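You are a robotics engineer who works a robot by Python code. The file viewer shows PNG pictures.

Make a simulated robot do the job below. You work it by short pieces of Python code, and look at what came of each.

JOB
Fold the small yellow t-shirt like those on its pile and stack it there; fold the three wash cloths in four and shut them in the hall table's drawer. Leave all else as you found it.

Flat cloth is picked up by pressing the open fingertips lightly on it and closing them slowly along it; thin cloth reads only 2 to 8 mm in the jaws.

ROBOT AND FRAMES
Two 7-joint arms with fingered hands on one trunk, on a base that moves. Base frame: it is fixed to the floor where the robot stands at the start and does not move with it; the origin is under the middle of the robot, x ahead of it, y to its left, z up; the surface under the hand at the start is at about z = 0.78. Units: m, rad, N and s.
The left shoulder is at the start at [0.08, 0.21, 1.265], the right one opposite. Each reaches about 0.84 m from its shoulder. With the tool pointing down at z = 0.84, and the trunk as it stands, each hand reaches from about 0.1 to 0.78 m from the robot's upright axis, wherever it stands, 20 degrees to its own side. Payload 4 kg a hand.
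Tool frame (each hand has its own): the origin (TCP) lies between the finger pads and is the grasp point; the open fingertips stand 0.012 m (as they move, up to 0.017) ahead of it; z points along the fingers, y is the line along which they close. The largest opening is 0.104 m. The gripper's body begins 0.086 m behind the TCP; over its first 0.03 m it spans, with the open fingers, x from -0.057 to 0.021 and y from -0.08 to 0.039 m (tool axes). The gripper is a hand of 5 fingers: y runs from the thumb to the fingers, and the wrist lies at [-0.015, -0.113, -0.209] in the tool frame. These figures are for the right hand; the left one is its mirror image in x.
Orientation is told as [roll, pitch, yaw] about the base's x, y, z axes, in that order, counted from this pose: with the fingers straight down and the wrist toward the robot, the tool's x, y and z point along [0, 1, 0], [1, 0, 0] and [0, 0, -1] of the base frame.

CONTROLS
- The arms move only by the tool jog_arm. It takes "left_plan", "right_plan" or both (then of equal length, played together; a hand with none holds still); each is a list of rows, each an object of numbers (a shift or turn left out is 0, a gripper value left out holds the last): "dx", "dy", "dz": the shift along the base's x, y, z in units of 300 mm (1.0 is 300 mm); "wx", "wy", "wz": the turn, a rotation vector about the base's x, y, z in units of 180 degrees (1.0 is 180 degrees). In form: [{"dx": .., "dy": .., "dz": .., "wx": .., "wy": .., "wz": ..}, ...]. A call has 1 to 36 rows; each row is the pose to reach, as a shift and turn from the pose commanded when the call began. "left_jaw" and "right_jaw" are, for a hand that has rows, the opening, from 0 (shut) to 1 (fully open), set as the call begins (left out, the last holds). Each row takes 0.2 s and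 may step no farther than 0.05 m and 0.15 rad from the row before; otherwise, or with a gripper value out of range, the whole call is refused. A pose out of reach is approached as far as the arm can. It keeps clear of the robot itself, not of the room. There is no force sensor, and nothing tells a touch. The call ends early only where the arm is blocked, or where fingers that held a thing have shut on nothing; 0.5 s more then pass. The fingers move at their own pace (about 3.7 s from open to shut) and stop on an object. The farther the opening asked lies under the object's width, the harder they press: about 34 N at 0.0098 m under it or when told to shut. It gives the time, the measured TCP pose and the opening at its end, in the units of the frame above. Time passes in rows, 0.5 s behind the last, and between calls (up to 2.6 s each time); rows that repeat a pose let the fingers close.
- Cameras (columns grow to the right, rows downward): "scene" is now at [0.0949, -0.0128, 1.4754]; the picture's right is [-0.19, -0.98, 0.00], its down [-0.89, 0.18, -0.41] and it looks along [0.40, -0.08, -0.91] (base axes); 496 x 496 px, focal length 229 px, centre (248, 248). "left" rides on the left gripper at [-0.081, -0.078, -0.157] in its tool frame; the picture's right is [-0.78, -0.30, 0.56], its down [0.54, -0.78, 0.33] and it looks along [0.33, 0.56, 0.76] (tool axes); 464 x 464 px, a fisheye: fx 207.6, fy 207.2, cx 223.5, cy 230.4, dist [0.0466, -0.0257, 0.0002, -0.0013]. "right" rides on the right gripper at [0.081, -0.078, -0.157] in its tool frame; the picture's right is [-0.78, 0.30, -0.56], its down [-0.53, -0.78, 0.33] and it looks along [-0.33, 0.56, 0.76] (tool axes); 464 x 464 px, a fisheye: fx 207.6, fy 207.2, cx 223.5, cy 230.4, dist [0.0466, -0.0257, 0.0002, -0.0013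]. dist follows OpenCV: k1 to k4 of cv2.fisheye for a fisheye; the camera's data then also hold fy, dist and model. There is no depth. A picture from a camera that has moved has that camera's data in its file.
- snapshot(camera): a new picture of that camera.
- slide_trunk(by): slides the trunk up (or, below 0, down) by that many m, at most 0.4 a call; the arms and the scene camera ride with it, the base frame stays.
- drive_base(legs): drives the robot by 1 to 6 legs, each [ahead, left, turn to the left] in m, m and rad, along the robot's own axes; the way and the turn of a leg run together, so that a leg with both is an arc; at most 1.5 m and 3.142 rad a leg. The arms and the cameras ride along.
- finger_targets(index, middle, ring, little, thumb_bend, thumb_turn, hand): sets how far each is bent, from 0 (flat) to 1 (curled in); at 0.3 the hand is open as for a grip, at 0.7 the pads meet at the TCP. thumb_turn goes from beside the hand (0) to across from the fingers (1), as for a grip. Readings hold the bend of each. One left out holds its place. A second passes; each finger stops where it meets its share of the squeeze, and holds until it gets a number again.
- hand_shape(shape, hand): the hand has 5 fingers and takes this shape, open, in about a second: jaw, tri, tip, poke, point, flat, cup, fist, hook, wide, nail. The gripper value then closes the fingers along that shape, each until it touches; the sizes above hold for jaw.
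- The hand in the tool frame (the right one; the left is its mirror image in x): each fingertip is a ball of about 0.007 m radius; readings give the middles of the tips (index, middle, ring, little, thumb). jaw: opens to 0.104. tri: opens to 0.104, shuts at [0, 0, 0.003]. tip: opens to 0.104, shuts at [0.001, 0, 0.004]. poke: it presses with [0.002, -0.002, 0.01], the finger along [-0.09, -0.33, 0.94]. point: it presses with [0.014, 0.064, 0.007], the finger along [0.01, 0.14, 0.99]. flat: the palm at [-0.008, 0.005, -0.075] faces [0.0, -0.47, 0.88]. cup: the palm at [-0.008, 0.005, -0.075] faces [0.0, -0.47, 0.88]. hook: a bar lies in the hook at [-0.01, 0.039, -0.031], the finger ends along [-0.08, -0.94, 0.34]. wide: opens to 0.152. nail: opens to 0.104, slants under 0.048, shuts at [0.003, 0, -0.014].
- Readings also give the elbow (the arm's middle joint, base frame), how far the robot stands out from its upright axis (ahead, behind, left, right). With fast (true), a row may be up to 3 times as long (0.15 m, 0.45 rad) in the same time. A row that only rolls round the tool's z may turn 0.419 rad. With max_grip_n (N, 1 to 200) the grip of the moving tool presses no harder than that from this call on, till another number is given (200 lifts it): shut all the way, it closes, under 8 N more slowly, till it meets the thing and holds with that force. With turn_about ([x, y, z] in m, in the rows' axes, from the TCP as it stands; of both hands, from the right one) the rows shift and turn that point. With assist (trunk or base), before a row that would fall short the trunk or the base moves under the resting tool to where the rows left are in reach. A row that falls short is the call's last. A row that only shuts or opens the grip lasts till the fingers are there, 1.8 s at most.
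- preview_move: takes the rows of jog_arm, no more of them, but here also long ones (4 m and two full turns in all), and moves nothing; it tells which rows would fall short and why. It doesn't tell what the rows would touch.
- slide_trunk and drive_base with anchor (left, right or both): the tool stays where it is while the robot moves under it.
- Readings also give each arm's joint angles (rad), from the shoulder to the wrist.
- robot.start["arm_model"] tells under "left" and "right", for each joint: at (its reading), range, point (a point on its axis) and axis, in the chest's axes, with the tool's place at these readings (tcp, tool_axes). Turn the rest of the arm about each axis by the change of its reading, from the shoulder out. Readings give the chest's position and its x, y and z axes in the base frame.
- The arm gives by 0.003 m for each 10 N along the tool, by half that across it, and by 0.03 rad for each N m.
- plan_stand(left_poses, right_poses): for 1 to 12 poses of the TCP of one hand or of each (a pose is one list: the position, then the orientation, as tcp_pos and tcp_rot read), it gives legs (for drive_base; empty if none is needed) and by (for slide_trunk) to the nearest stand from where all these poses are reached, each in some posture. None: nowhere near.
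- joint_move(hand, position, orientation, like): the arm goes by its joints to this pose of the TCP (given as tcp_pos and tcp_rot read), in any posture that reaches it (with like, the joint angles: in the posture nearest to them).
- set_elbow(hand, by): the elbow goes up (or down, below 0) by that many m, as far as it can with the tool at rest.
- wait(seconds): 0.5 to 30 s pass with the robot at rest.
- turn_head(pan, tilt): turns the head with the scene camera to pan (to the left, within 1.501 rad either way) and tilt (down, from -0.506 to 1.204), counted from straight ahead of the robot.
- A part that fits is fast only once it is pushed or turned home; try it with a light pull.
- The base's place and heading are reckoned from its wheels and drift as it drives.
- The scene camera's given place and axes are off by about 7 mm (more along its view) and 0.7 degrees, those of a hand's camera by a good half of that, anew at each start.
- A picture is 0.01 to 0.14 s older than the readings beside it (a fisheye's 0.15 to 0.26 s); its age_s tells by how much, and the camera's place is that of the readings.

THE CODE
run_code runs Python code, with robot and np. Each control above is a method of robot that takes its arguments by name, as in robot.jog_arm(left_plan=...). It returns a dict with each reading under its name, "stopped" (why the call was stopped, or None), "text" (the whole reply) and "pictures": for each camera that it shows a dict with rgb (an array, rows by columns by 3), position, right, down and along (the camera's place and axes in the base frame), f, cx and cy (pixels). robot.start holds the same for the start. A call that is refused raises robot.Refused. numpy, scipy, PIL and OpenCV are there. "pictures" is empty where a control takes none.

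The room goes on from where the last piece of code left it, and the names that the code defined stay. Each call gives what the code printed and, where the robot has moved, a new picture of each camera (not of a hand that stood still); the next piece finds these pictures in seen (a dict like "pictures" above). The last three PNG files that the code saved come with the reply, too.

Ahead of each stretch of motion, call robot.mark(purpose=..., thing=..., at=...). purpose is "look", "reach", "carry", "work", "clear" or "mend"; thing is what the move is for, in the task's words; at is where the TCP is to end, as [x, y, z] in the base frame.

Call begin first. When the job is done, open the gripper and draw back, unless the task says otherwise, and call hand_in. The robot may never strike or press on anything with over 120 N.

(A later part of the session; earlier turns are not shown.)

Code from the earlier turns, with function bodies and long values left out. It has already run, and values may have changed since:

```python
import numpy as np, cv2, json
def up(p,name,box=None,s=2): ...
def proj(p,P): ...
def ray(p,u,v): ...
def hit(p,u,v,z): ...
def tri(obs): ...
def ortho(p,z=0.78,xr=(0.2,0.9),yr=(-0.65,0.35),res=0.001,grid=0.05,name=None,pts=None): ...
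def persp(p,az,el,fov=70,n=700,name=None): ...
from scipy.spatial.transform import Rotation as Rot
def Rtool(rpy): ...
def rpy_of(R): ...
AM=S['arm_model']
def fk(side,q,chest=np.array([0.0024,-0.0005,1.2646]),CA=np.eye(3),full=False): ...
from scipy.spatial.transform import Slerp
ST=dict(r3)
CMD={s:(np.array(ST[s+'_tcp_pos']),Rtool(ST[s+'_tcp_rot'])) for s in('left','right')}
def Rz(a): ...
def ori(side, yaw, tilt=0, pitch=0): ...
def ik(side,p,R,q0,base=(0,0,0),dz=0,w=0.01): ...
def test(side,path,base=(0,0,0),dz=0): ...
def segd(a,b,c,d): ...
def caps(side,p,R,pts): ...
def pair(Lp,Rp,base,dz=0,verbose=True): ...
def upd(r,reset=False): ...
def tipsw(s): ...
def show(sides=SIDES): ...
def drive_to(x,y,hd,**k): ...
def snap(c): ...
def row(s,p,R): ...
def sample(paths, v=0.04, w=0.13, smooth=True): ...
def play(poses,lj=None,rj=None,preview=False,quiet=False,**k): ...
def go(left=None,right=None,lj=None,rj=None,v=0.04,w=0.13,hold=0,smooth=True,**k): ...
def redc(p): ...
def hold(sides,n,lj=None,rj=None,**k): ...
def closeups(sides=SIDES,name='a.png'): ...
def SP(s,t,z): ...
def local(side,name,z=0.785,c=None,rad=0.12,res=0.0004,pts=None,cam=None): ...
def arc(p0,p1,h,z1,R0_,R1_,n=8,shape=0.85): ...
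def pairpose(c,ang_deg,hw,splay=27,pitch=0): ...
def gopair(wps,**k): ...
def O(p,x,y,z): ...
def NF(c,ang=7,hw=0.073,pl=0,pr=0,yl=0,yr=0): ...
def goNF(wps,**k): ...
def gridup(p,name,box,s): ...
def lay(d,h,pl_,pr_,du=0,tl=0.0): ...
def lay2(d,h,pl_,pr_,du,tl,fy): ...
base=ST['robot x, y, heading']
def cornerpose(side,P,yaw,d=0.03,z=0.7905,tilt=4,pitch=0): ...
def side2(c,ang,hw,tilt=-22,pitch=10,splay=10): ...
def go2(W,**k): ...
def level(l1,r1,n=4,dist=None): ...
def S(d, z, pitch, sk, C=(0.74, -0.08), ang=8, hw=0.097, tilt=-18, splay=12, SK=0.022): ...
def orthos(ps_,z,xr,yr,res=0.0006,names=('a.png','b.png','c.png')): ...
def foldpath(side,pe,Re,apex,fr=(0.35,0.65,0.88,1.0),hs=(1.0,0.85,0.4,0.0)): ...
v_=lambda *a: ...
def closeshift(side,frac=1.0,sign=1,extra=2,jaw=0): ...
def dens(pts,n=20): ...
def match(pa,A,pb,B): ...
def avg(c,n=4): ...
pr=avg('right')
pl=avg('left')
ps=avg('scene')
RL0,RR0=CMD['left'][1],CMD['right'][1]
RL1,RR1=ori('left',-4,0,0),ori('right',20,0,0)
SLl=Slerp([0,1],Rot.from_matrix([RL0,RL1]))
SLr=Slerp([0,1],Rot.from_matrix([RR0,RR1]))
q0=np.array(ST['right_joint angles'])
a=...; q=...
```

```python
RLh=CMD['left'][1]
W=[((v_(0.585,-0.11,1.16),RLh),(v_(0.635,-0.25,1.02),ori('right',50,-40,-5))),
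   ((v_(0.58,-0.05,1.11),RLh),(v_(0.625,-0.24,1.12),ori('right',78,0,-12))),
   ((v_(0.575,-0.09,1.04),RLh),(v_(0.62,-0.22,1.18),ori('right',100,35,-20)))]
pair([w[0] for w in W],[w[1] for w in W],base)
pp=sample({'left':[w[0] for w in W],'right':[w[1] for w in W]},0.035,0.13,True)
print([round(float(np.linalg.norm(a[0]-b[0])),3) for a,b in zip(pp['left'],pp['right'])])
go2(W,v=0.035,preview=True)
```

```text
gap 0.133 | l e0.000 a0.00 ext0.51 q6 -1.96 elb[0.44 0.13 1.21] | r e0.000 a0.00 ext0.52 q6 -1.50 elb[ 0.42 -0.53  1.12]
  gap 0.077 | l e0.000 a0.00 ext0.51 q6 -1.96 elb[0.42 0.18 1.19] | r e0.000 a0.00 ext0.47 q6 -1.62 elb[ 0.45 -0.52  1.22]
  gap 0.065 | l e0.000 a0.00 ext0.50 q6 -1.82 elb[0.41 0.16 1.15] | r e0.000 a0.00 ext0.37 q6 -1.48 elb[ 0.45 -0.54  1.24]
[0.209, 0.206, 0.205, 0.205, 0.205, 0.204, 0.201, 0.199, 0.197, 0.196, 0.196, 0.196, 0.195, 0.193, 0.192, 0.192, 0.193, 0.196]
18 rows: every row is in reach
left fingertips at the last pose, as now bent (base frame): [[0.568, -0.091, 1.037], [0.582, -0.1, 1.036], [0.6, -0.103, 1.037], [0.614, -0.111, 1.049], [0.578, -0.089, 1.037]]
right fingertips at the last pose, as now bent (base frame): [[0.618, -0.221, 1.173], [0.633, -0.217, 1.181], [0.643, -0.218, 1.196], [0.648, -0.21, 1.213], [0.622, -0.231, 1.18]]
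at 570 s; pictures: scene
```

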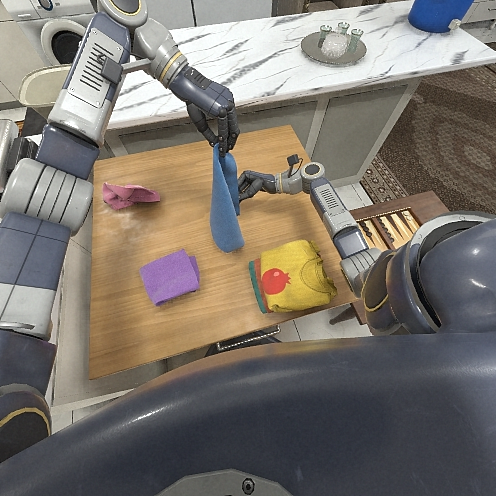

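```python
W=[((v_(0.595,-0.12,1.17),RLh),(v_(0.642,-0.255,1.03),ori('right',50,-40,-5))),
   ((v_(0.60,-0.065,1.13),RLh),(v_(0.642,-0.25,1.13),ori('right',78,0,-12))),
   ((v_(0.60,-0.095,1.07),RLh),(v_(0.64,-0.235,1.19),ori('right',100,35,-20)))]
r=go2(W,v=0.035,preview=True)
if 'every row' in r['text']:
    robot.mark(purpose='mend',thing='blue wash cloth, take the twist out',at=[0.64,-0.235,1.19])
    go2(W,v=0.035)
    pr=snap('right'); pl=snap('left'); ps=snap('scene')
    up(pr,'r.png',(0,0,464,464),2); up(pl,'l.png',(0,0,464,464),2); up(ps,'s.png',(100,40,340,300),4)
```

```text
18 rows: every row is in reach
left fingertips at the last pose, as now bent (base frame): [[0.593, -0.096, 1.067], [0.607, -0.105, 1.066], [0.625, -0.108, 1.067], [0.639, -0.116, 1.079], [0.603, -0.094, 1.067]]
right fingertips at the last pose, as now bent (base frame): [[0.638, -0.236, 1.183], [0.653, -0.232, 1.191], [0.663, -0.233, 1.206], [0.668, -0.225, 1.223], [0.642, -0.246, 1.19]]
t 574.5 stopped None base [0.0994, -0.2032, 0.139] chest z 1.2681
  left [ 0.6008 -0.0971  1.0732] dev mm [ 0.8 -2.1  3.2] rot dev [-0.011 -0.007 -0.01 ] open 0.0 tip bottom z [1.0635 1.0626 1.0627 1.0757 1.0644] elb [0.42 0.12 1.19]
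  right [ 0.6397 -0.2336  1.1881] dev mm [-0.3  1.4 -1.9] rot dev [-0.004  0.003  0.008] open 0.0 tip bottom z [1.1722 1.1836 1.1972 1.2143 1.1795] elb [ 0.47 -0.55  1.24]
at 575 s; pictures: scene, right, left, r.png, l.png, s.png
```

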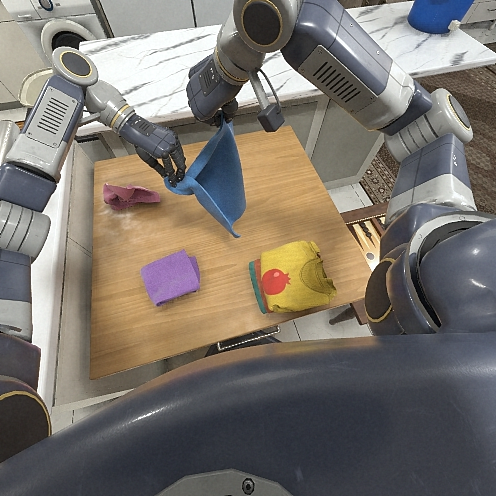

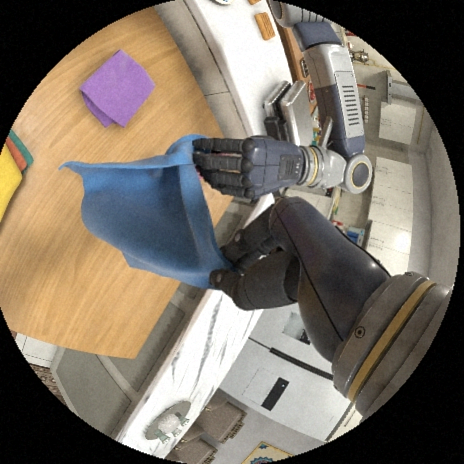

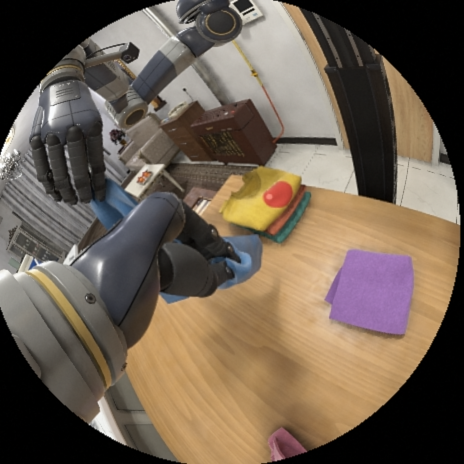

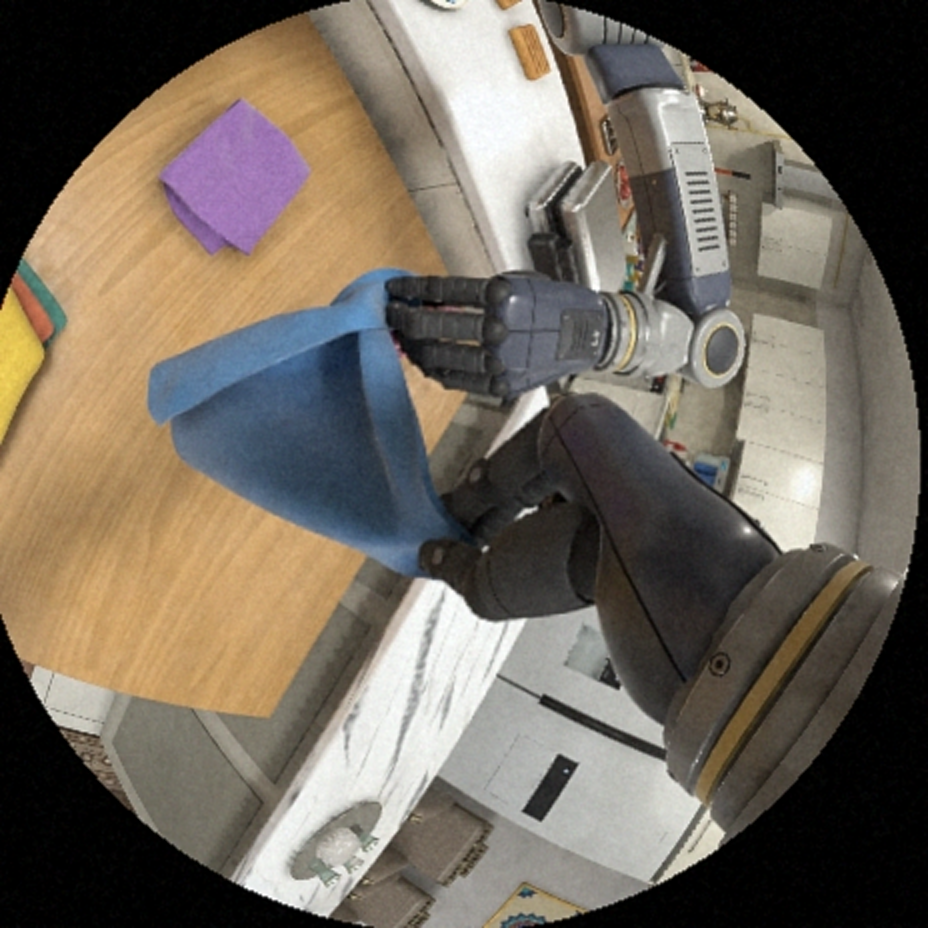

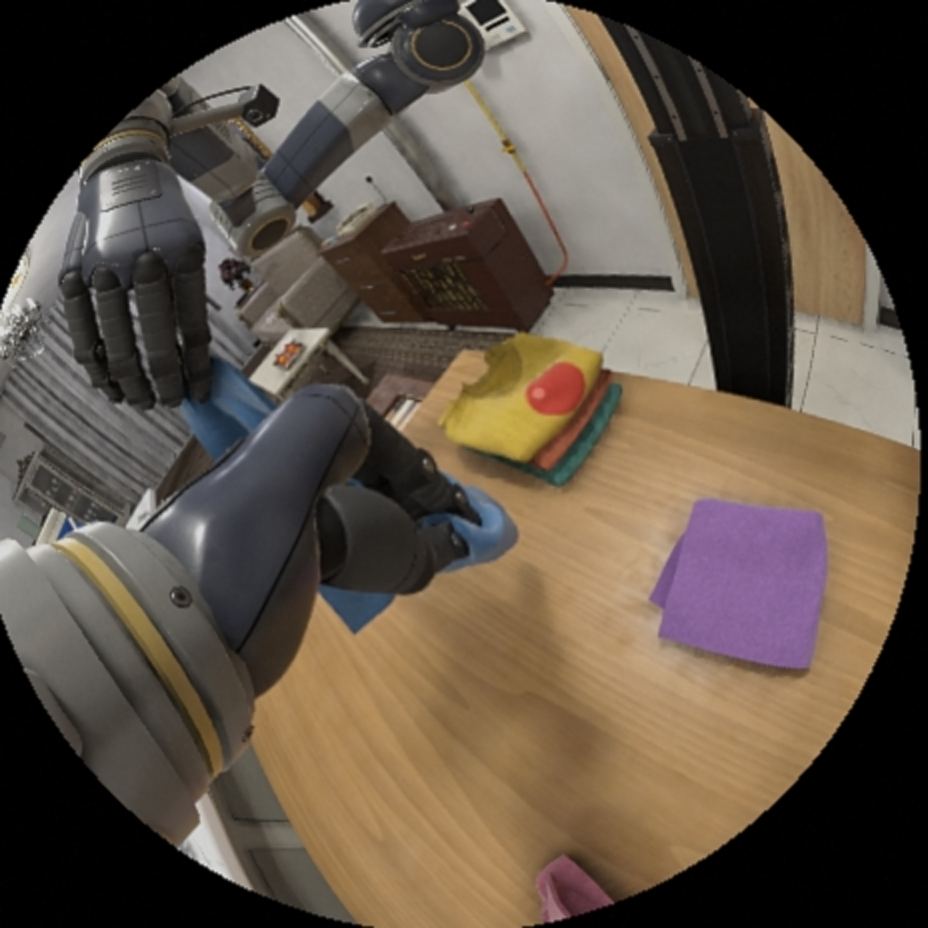

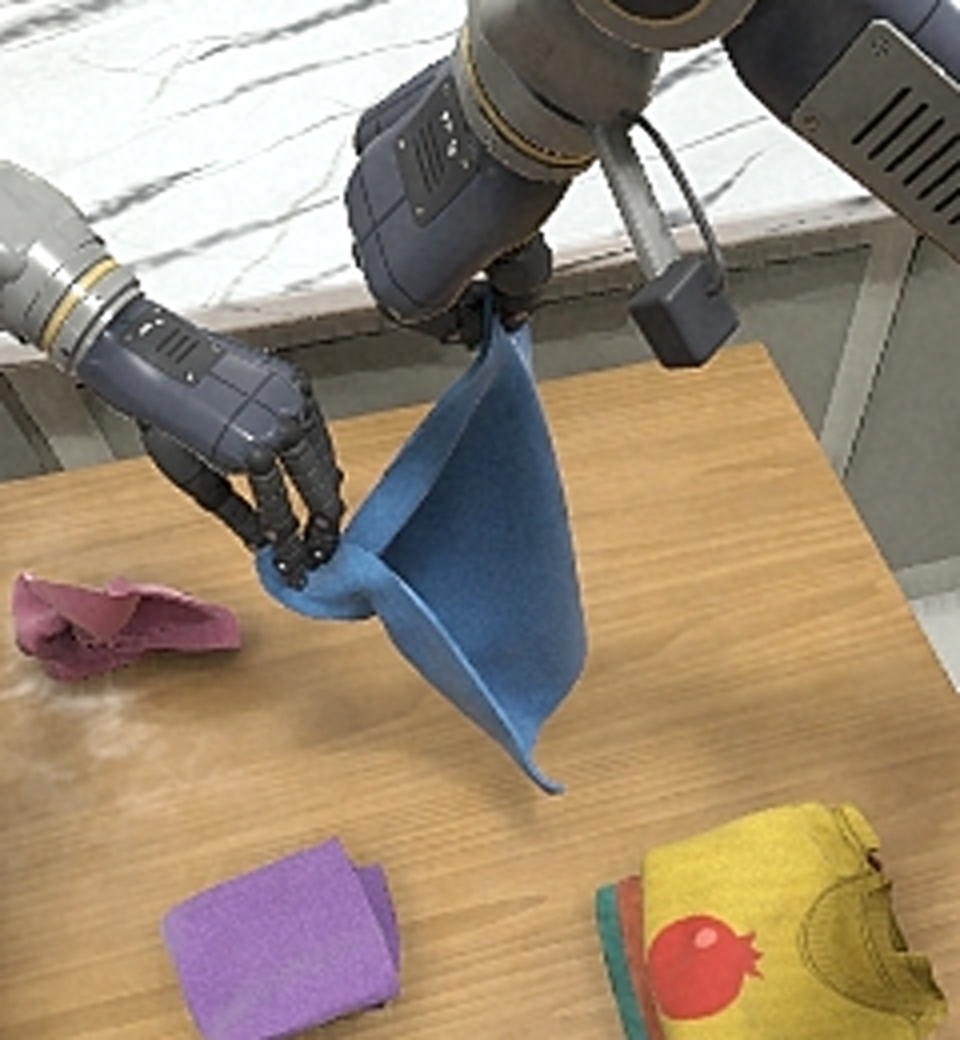

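```python
robot.mark(purpose='mend',thing='blue wash cloth, let the twisted corner unwind',at=[0.58,0.0,1.07])
pL=CMD['left'][0]
go(left=[(pL+v_(0.003,-0.012,0.0),RLh)],lj=0.4,v=0.004,hold=3,quiet=True)
go(left=[(v_(0.60,-0.05,1.10),ori('left',-100,-10,10)),(v_(0.585,0.0,1.05),ori('left',-45,-35,0))],v=0.035)
pr=snap('right'); pl=snap('left'); ps=snap('scene')
up(pr,'r.png',(0,0,464,464),2); up(pl,'l.png',(0,0,464,464),2); up(ps,'s.png',(100,40,340,300),4)
```

```text
t 580.3 stopped None base [0.0994, -0.2032, 0.139] chest z 1.2647
  left [ 5.8450e-01 -2.0000e-04  1.0506e+00] dev mm [-0.5 -0.2  0.6] rot dev [-0.002  0.002 -0.006] open 0.0432 tip bottom z [1.0439 1.0341 1.0284 1.0285 1.0406] elb [0.31 0.23 1.13]
at 581 s; pictures: scene, left, r.png, l.png, s.png
```

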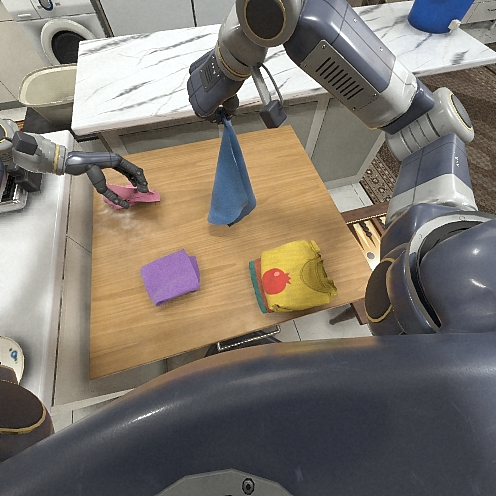

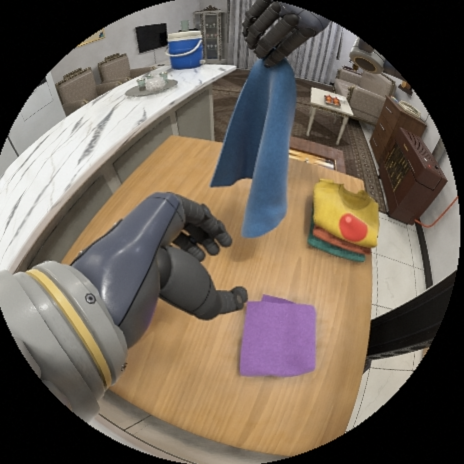

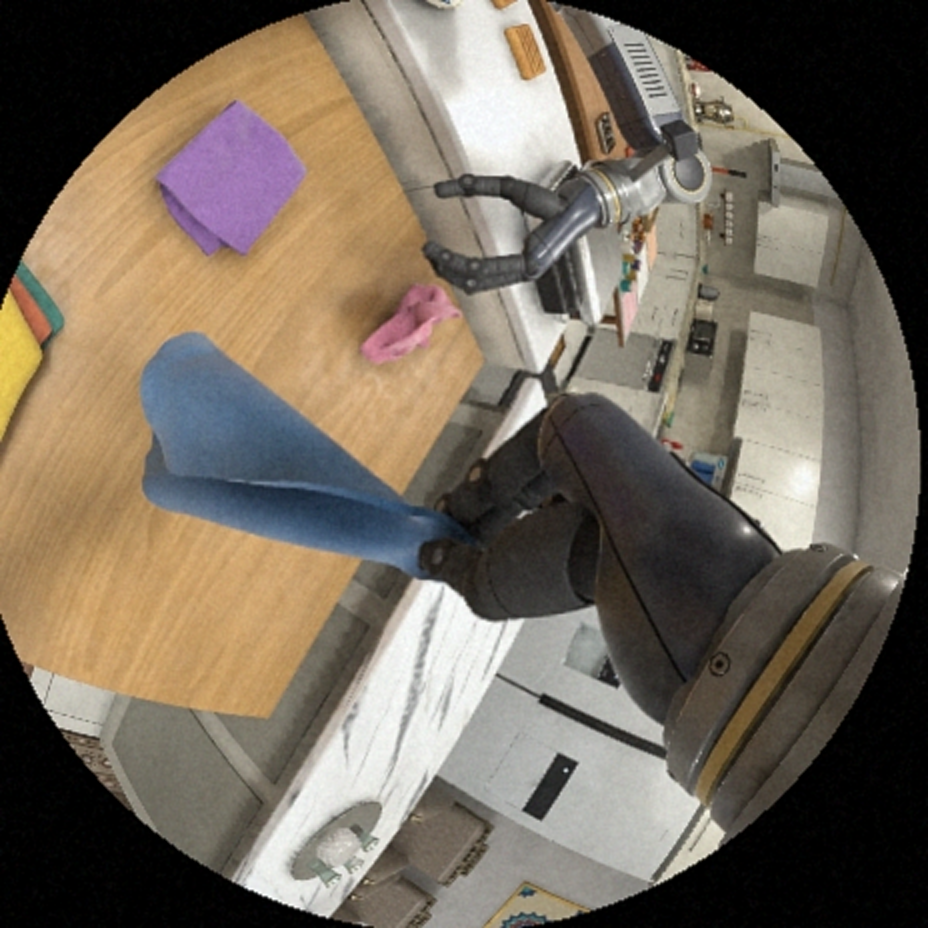

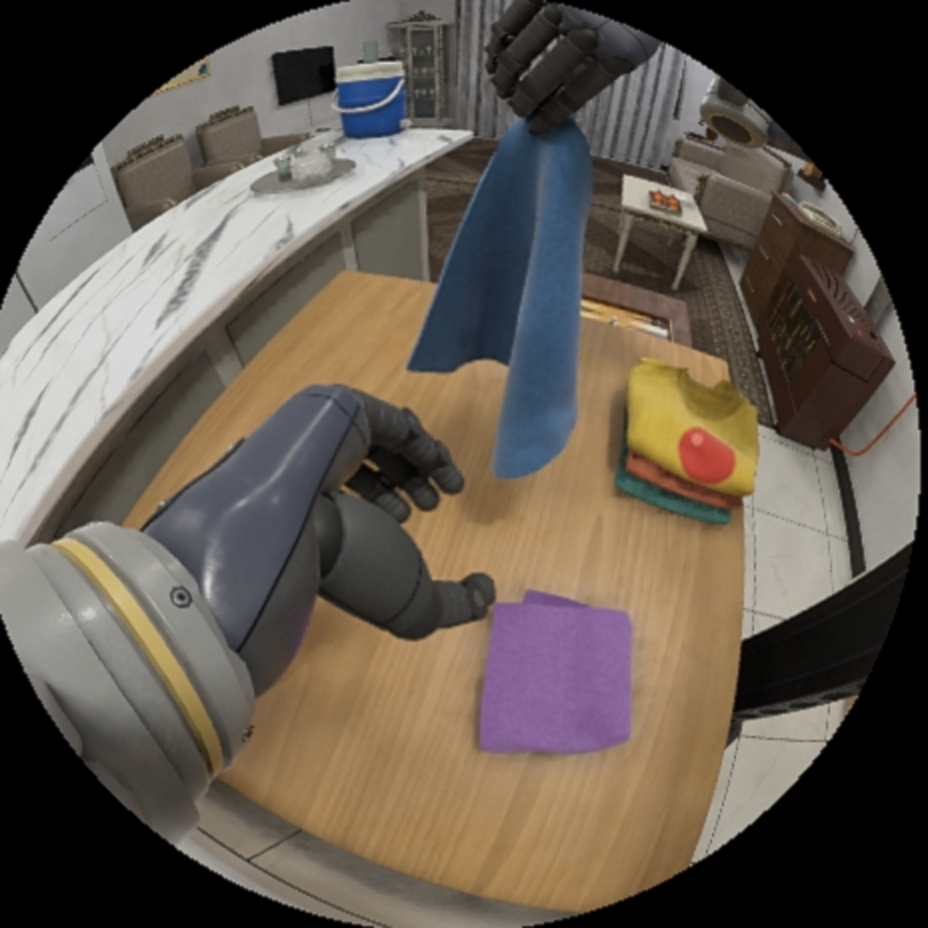

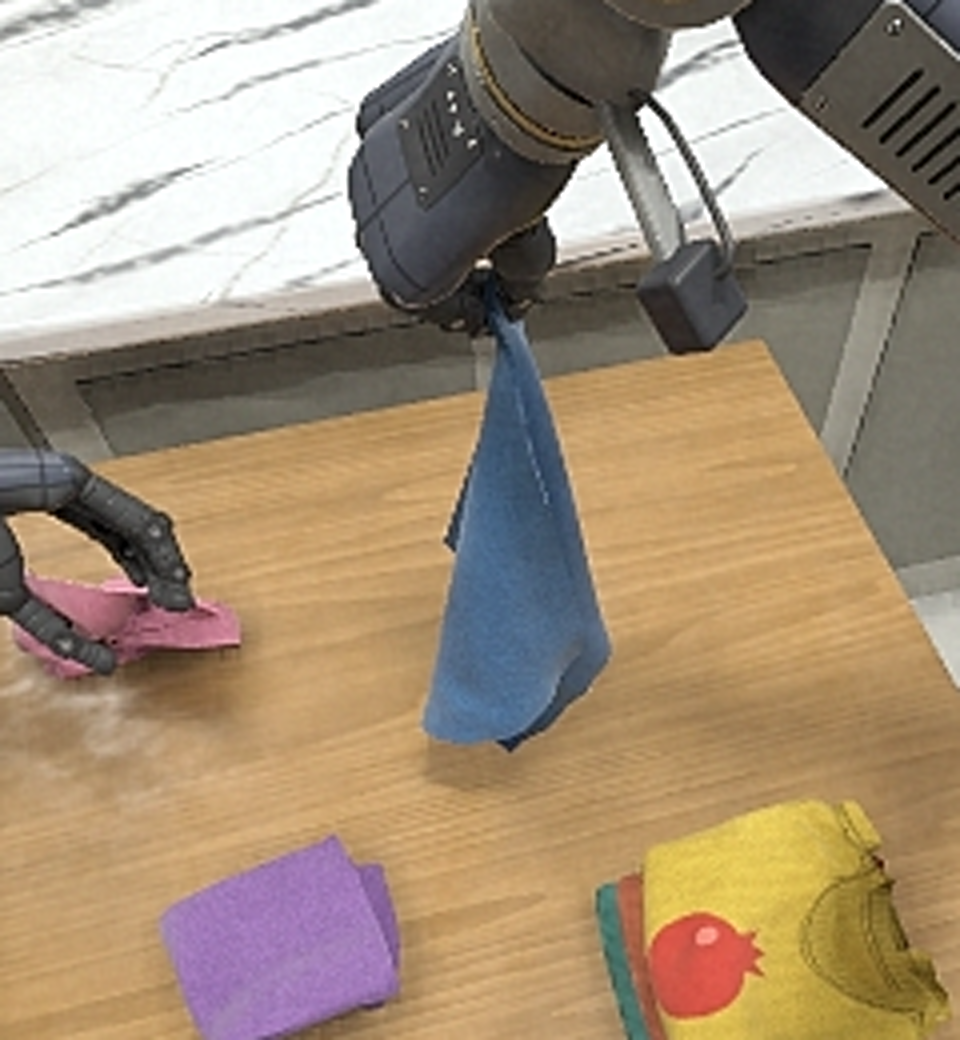

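```python
pr=avg('right',3); pl=avg('left',3); ps=avg('scene',3)
gridup(pr,'r.png',(60,150,240,300),5); gridup(pl,'l.png',(190,50,320,250),5); gridup(ps,'s.png',(195,105,265,235),7)
q0=np.array(ST['right_joint angles']); print(q0); Rc=CMD['right'][1]
for Pp in ((0.62,-0.2,1.19),(0.66,-0.14,1.19)):
    for yaw in (40,20,0,-20):
        s=''
        for tilt,pitch in ((20,-20),(35,-20),(35,0),(50,-20),(50,0),(65,-10)):
            q=q0.copy(); Rt=ori('right',yaw,tilt,pitch); SL=Slerp([0,1],Rot.from_matrix([Rc,Rt]))
            for u in (0.33,0.66,1):
                q,e,a,pts=ik('right',CMD['right'][0]*(1-u)+np.array(Pp)*u,SL(u).as_matrix(),q,base,0)
            s+=' | t%d p%d e%.3f a%.2f ez%.2f'%(tilt,pitch,e,a,pts[3][2])
        print(Pp,yaw,s)
```

```text
[ 0.599  1.525 -1.035  1.747  1.251 -1.532 -0.649]
(0.62, -0.2, 1.19) 40  | t20 p-20 e0.000 a0.00 ez1.29 | t35 p-20 e0.000 a0.00 ez1.30 | t35 p0 e0.000 a0.00 ez1.26 | t50 p-20 e0.000 a0.00 ez1.32 | t50 p0 e0.000 a0.00 ez1.26 | t65 p-10 e0.000 a0.00 ez1.31
(0.62, -0.2, 1.19) 20  | t20 p-20 e0.000 a0.00 ez1.30 | t35 p-20 e0.000 a0.00 ez1.34 | t35 p0 e0.000 a0.00 ez1.27 | t50 p-20 e0.000 a0.00 ez1.37 | t50 p0 e0.000 a0.00 ez1.32 | t65 p-10 e0.000 a0.00 ez1.37
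(0.62, -0.2, 1.19) 0  | t20 p-20 e0.000 a0.00 ez1.34 | t35 p-20 e0.000 a0.00 ez1.38 | t35 p0 e0.000 a0.00 ez1.35 | t50 p-20 e0.000 a0.00 ez1.39 | t50 p0 e0.000 a0.00 ez1.38 | t65 p-10 e0.000 a0.00 ez1.38
(0.62, -0.2, 1.19) -20  | t20 p-20 e0.000 a0.00 ez1.38 | t35 p-20 e0.001 a0.01 ez1.40 | t35 p0 e0.000 a0.00 ez1.39 | t50 p-20 e0.015 a0.18 ez1.39 | t50 p0 e0.000 a0.00 ez1.39 | t65 p-10 e0.018 a0.23 ez1.38
(0.66, -0.14, 1.19) 40  | t20 p-20 e0.000 a0.00 ez1.31 | t35 p-20 e0.000 a0.00 ez1.31 | t35 p0 e0.000 a0.00 ez1.27 | t50 p-20 e0.000 a0.00 ez1.30 | t50 p0 e0.000 a0.00 ez1.27 | t65 p-10 e0.000 a0.00 ez1.28
(0.66, -0.14, 1.19) 20  | t20 p-20 e0.000 a0.00 ez1.31 | t35 p-20 e0.000 a0.00 ez1.31 | t35 p0 e0.000 a0.00 ez1.28 | t50 p-20 e0.000 a0.00 ez1.31 | t50 p0 e0.000 a0.00 ez1.28 | t65 p-10 e0.000 a0.00 ez1.29
(0.66, -0.14, 1.19) 0  | t20 p-20 e0.000 a0.00 ez1.32 | t35 p-20 e0.006 a0.03 ez1.32 | t35 p0 e0.000 a0.00 ez1.29 | t50 p-20 e0.018 a0.10 ez1.31 | t50 p0 e0.000 a0.00 ez1.29 | t65 p-10 e0.012 a0.06 ez1.28
(0.66, -0.14, 1.19) -20  | t20 p-20 e0.003 a0.02 ez1.33 | t35 p-20 e0.022 a0.12 ez1.35 | t35 p0 e0.000 a0.00 ez1.31 | t50 p-20 e0.032 a0.26 ez1.34 | t50 p0 e0.013 a0.07 ez1.30 | t65 p-10 e0.034 a0.26 ez1.31
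at 586 s; pictures: r.png, l.png, s.png
```

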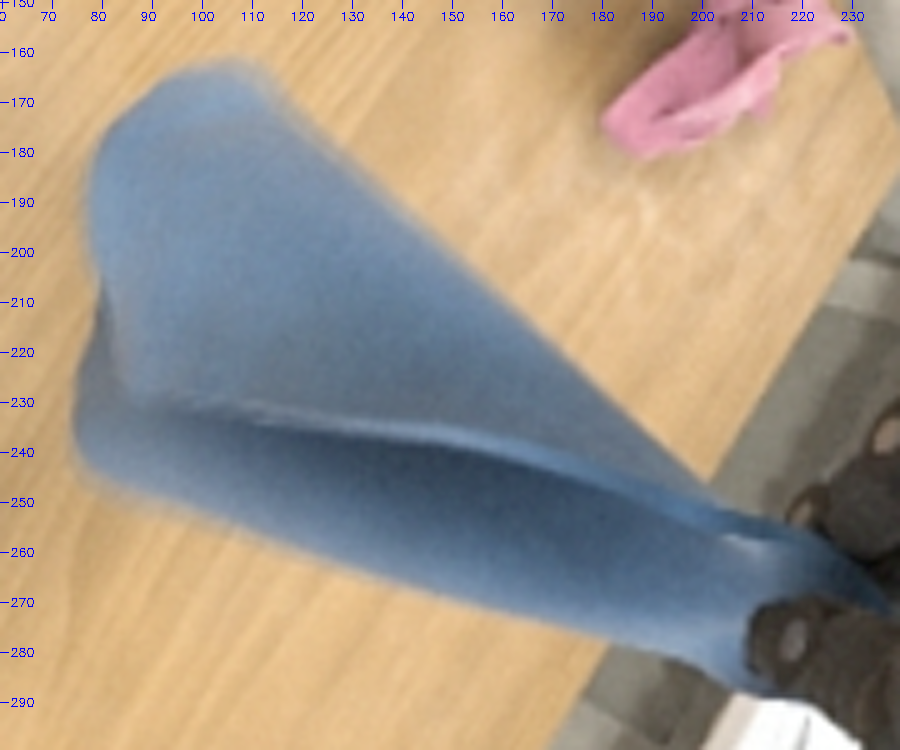

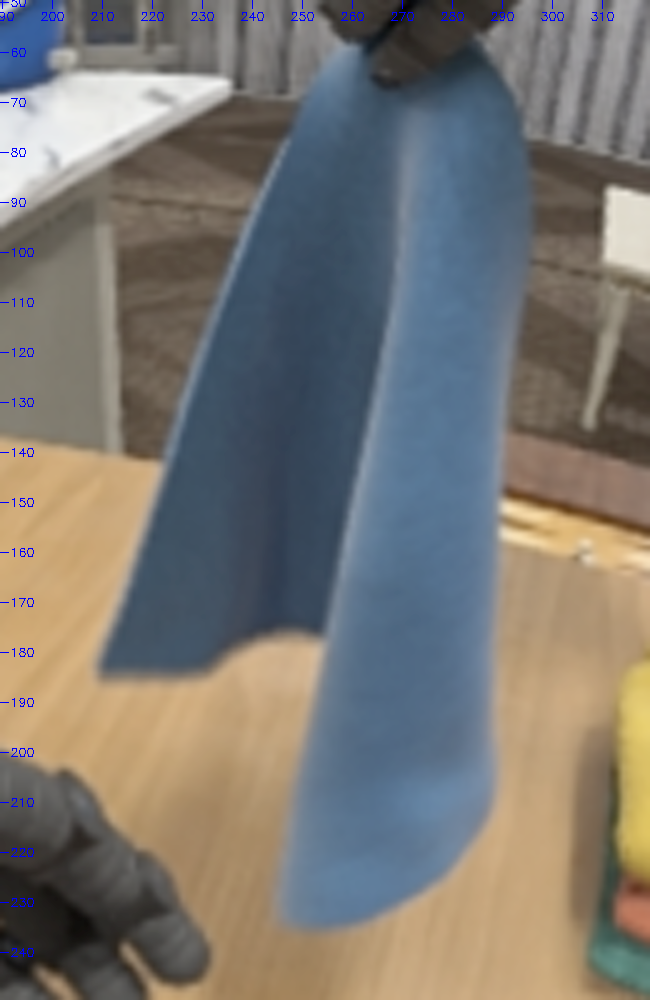

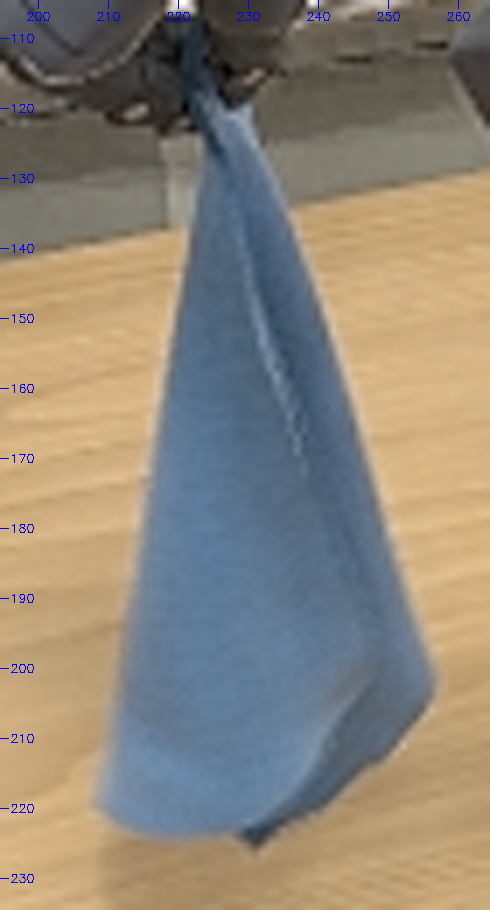

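```python
ps2=dict(ps); ps2['position']=np.array(ps['position'])-np.array([0.008,0.008,0])
print('B',tri([(pr,86,230),(ps2,248,200)]))
W=[((v_(0.56,-0.02,1.01),ori('left',0,-52,0)),(v_(0.645,-0.22,1.19),ori('right',68,52,-20))),
   ((v_(0.535,-0.06,0.97),ori('left',42,-68,0)),(v_(0.655,-0.20,1.19),ori('right',38,58,-18)))]
pair([w[0] for w in W],[w[1] for w in W],base)
r=go2(W,w=0.11,preview=True)
if 'every row' in r['text']:
    robot.mark(purpose='reach',thing='blue wash cloth, second corner',at=W[-1][0][0].tolist())
    go2(W,w=0.11,lj=0.45)
    pr=snap('right'); pl=snap('left'); ps=snap('scene')
    up(pr,'r.png',(0,0,464,464),2); up(pl,'l.png',(0,0,464,464),2); up(ps,'s.png',(100,40,340,300),4)
```

```text
B (array([ 0.64307841, -0.2864709 ,  0.90693171]), [0.0015, 0.0015])
  gap 0.181 | l e0.000 a0.00 ext0.34 q6 -1.37 elb[0.19 0.11 0.98] | r e0.000 a0.00 ext0.38 q6 -1.69 elb[ 0.47 -0.48  1.27]
  gap 0.116 | l e0.000 a0.00 ext0.27 q6 -0.81 elb[ 0.08 -0.17  1.04] | r e0.000 a0.00 ext0.47 q6 -1.96 elb[ 0.48 -0.37  1.28]
15 rows: every row is in reach
left fingertips at the last pose, as now bent (base frame): [[0.56, -0.046, 0.974], [0.556, -0.042, 0.959], [0.55, -0.034, 0.945], [0.54, -0.02, 0.935], [0.515, -0.082, 0.969]]
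right fingertips at the last pose, as now bent (base frame): [[0.66, -0.2, 1.182], [0.659, -0.209, 1.197], [0.664, -0.213, 1.214], [0.669, -0.208, 1.232], [0.65, -0.203, 1.187]]
t 592.8 stopped None base [0.0994, -0.2032, 0.139] chest z 1.2638
  left [ 0.5344 -0.0595  0.9706] dev mm [-0.6  0.5  0.6] rot dev [ 0.006 -0.    -0.005] open 0.0468 tip bottom z [0.9671 0.9529 0.9382 0.9286 0.9621] elb [0.06 0.18 1.02]
  right [ 0.6555 -0.2008  1.1905] dev mm [ 0.5 -0.8  0.5] rot dev [-0.004  0.002  0.006] open 0.0 tip bottom z [1.1741 1.1919 1.2075 1.2253 1.181 ] elb [ 0.5  -0.38  1.32]
at 593 s; pictures: scene, right, left, r.png, l.png, s.png
```

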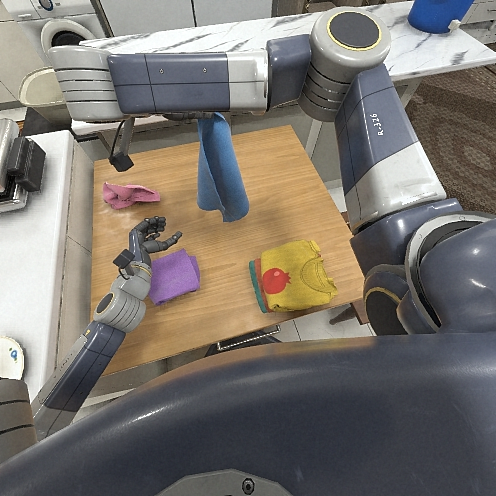

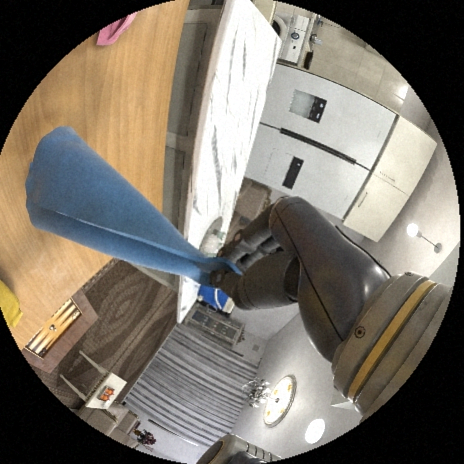

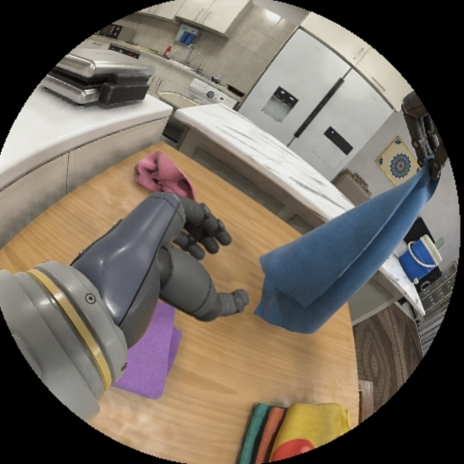

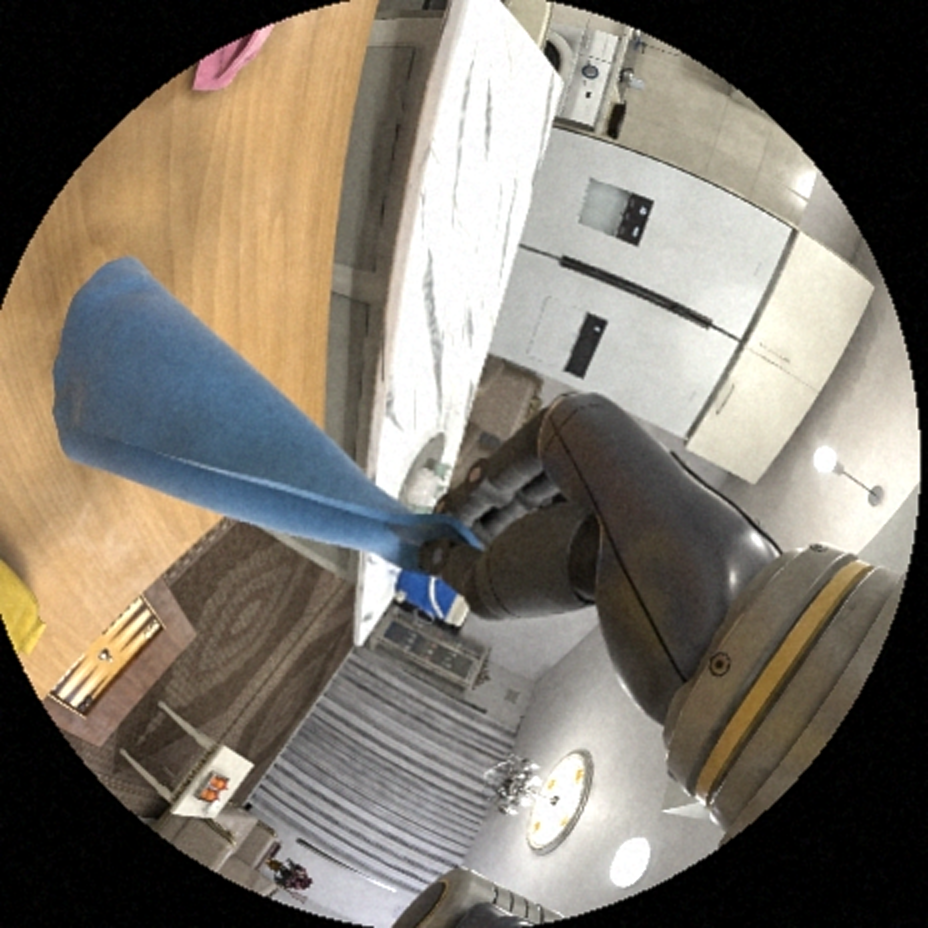

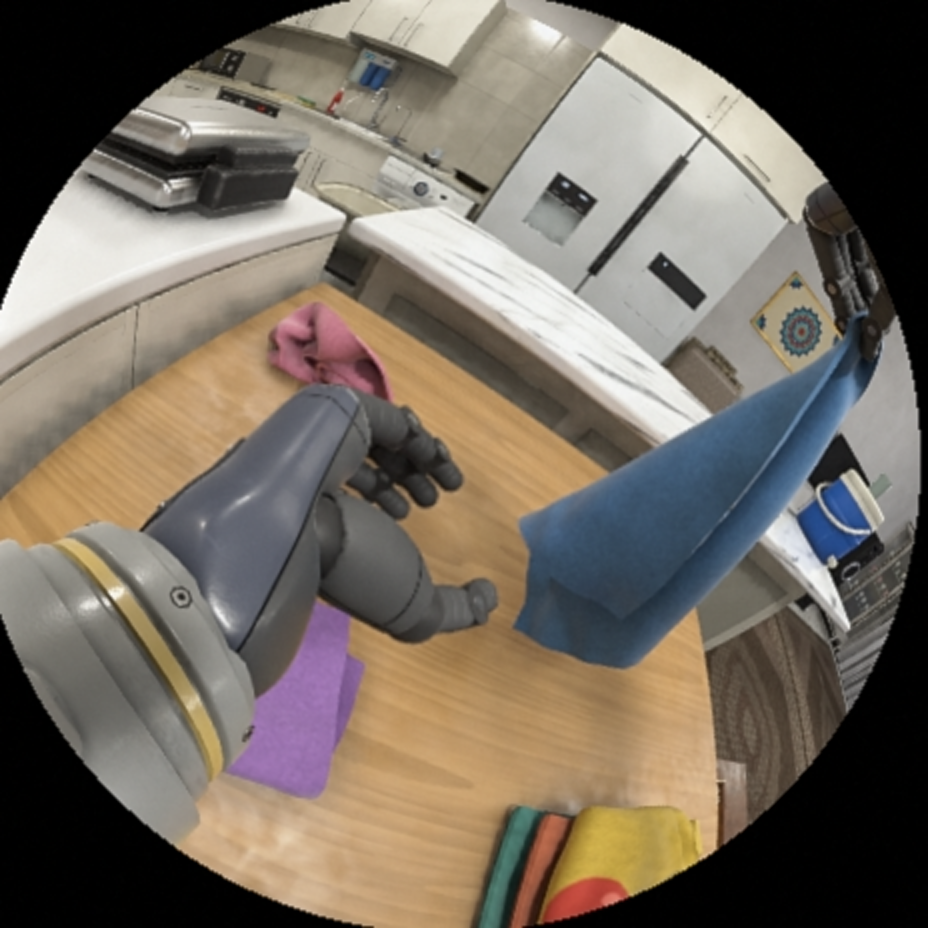

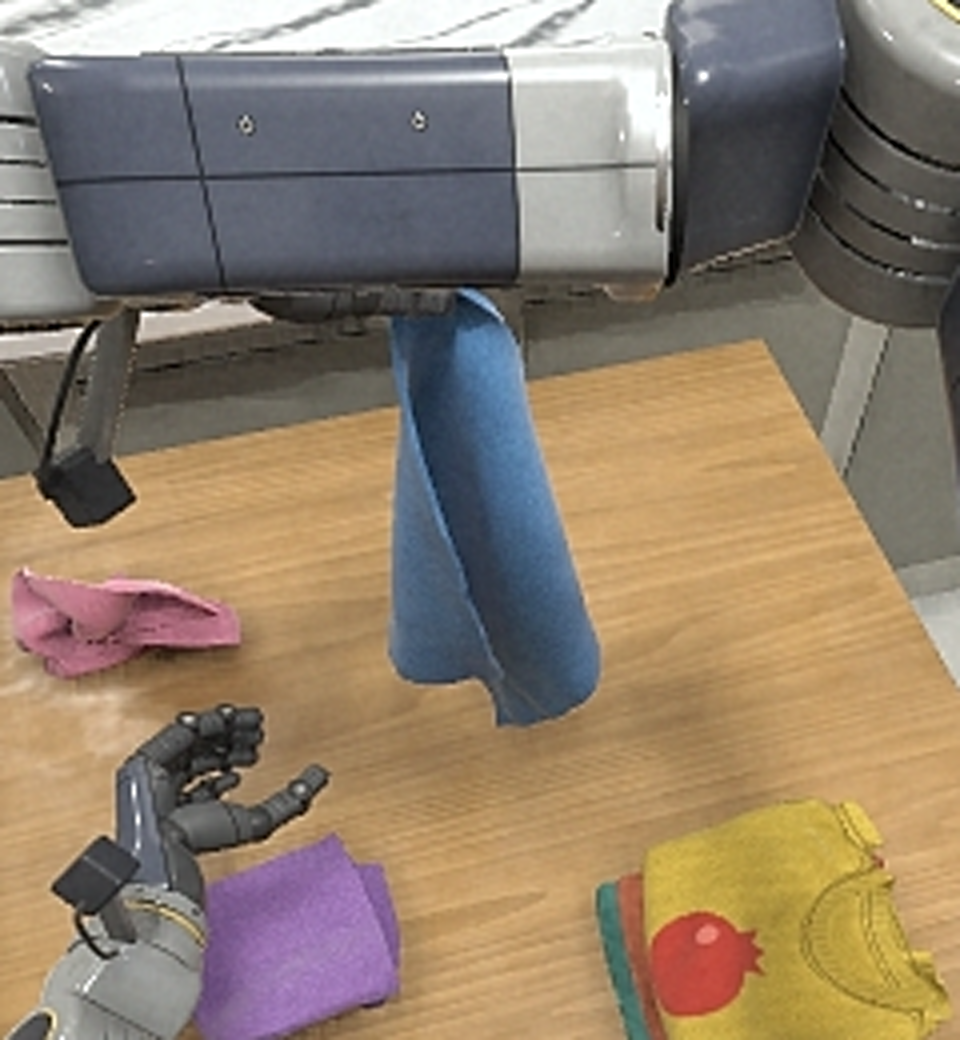

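```python
pr=snap('right'); pl=snap('left'); ps=snap('scene')
gridup(pr,'r.png',(15,115,155,275),6); gridup(pl,'l.png',(245,200,385,345),6); gridup(ps,'s.png',(190,105,260,230),8)
```

```text
at 597 s; pictures: r.png, l.png, s.png
```

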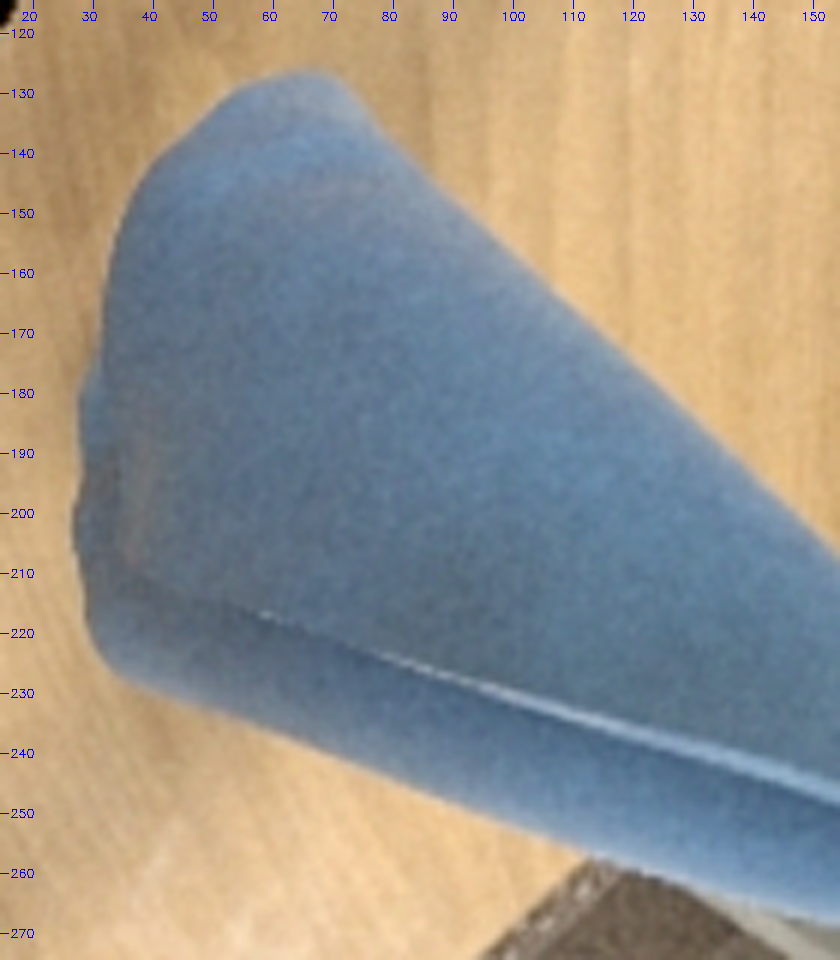

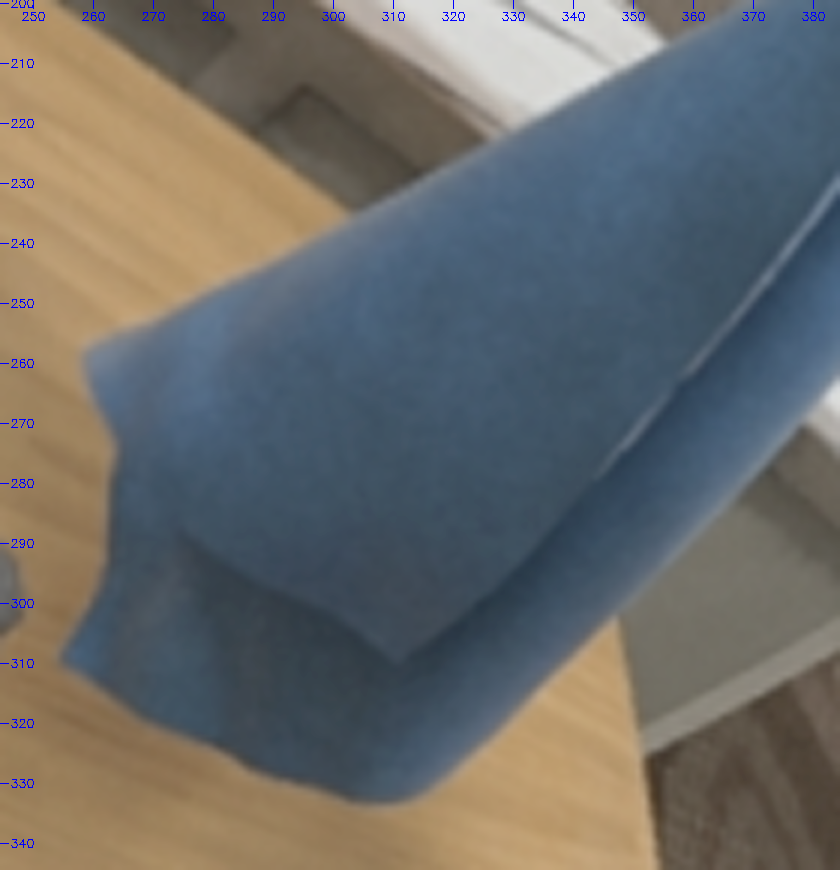

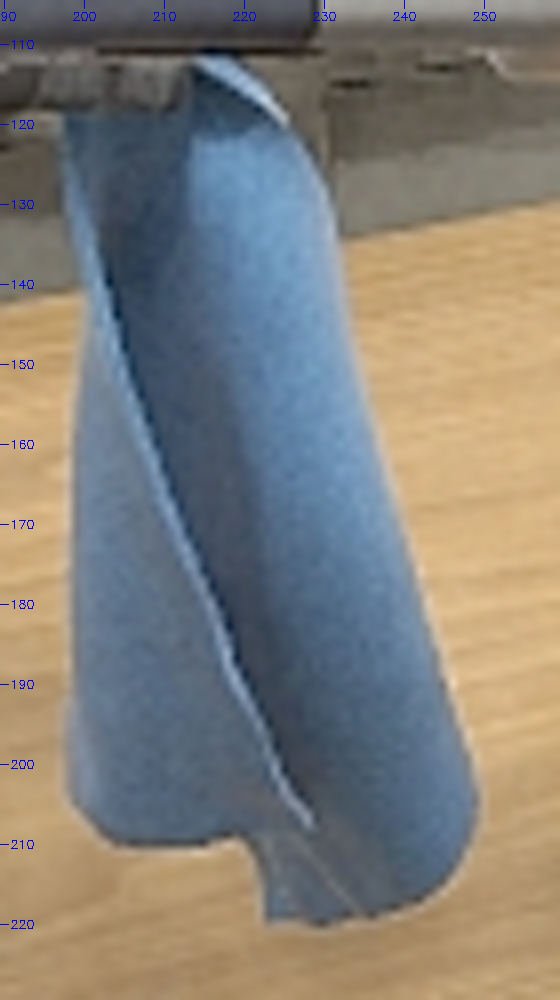

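```python
def sc(p):
    q=dict(p); q['position']=np.array(p['position'])-np.array([0.008,0.008,0]); return q
ps2=sc(ps)
print('B',tri([(pl,311,310),(ps2,229,208)]),tri([(pl,311,310),(ps2,229,208),(pr,37,210)]))
print('bottom edge'); match(pl,[(311,310),(302,303),(290,297),(280,291),(274,287)],pr,[(37,210),(35,195),(33,180),(32,168),(35,150),(42,139),(55,129)])
print('edge AB'); match(pl,[(320,303),(332,291),(347,275),(365,254),(384,232)],ps2,[(229,208),(224,201),(218,187),(212,172),(206,155),(201,138),(198,122)])
print('roll',tri([(pl,306,333),(ps2,246,214)]), 'C',tri([(pl,255,309),(ps2,223,219.5)]),'left roll',tri([(pl,258,259),(pr,66,127)]))
print('roll bottom edge'); match(pl,[(268,319),(280,324),(290,329),(303,333)],ps2,[(223,219.5),(230,220),(240,218),(246,214),(249,208)])
```

```text
B (array([ 0.60952183, -0.22420091,  0.92531193]), [0.0027, 0.0027]) (array([ 0.60525822, -0.22451206,  0.92975019]), [0.0051, 0.0019, 0.0042])
bottom edge
(311, 310) [ 36.1 202.9] [ 0.603 -0.216  0.934] [0.0001, 0.0001]
(302, 303) [ 34.3 189.5] [ 0.605 -0.196  0.934] [0.0001, 0.0001]
(290, 297) [ 32.5 174.3] [ 0.608 -0.177  0.928] [0.0, 0.0]
(280, 291) [ 33.1 161.4] [ 0.613 -0.162  0.921] [0.0, 0.0]
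(274, 287) [ 34.4 153.8] [ 0.617 -0.153  0.917] [0.0003, 0.0003]
edge AB
(320, 303) [225.1 202.5] [ 0.607 -0.216  0.951] [0.0002, 0.0002]
(332, 291) [221.8 195.8] [ 0.609 -0.21   0.979] [0.0004, 0.0004]
(347, 275) [218.3 187.7] [ 0.612 -0.203  1.01 ] [0.0002, 0.0002]
(365, 254) [213.9 176.7] [ 0.617 -0.197  1.046] [0.0003, 0.0003]
(384, 232) [209.5 164.8] [ 0.62  -0.191  1.082] [0.0003, 0.0003]
roll (array([ 0.61826049, -0.27712857,  0.86808176]), [0.0009, 0.0009]) C (array([ 0.66229675, -0.19937786,  0.79399071]), [0.0034, 0.0034]) left roll (array([ 0.68502228, -0.12957534,  0.88918458]), [0.0028, 0.0028])
roll bottom edge
(268, 319) [225.6 219.7] [ 0.629 -0.21   0.834] [0.0001, 0.0001]
(280, 324) [226.3 219.7] [ 0.604 -0.212  0.869] [0.0001, 0.0001]
(290, 329) [228.2 219.9] [ 0.589 -0.218  0.889] [0.0001, 0.0001]
(303, 333) [227.8 219.8] [ 0.569 -0.217  0.92 ] [0.0001, 0.0001]
at 597 s; pictures: none, as the robot has not moved
```

```python
W=[((v_(0.50,-0.09,0.965),ori('left',62,-68,0)),(v_(0.635,-0.195,1.19),ori('right',10,45,-14))),
   ((v_(0.48,-0.13,0.96),ori('left',80,-68,0)),(v_(0.615,-0.185,1.19),ori('right',-22,33,-10)))]
pair([w[0] for w in W],[w[1] for w in W],base)
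r=go2(W,w=0.10,preview=True)
```

```text
gap 0.219 | l e0.007 a0.04 ext0.27 q6 -1.63 elb[0.24 0.19 1.04] | r e0.000 a0.00 ext0.53 q6 -1.96 elb[ 0.46 -0.34  1.36]
  gap 0.214 | l e0.000 a0.00 ext0.33 q6 -1.86 elb[0.2  0.08 0.97] | r e0.000 a0.00 ext0.56 q6 -1.96 elb[ 0.43 -0.31  1.4 ]
11 rows: right hand would fall short: row 8, 9, 10, 11 (row 8: the arm would meet the robot's body; short by 0.003 m and 0.07 rad; another posture of the arm reaches the last pose; with assist the robot looks for a place from which the rows are in reach)
left fingertips at the last pose, as now bent (base frame): [[0.491, -0.102, 0.964], [0.485, -0.101, 0.949], [0.476, -0.098, 0.935], [0.459, -0.093, 0.925], [0.477, -0.162, 0.959]]
right fingertips at the last pose, as now bent (base frame): [[0.619, -0.185, 1.182], [0.609, -0.195, 1.194], [0.606, -0.207, 1.205], [0.608, -0.215, 1.223], [0.611, -0.182, 1.188]]
at 597 s; pictures: scene
```

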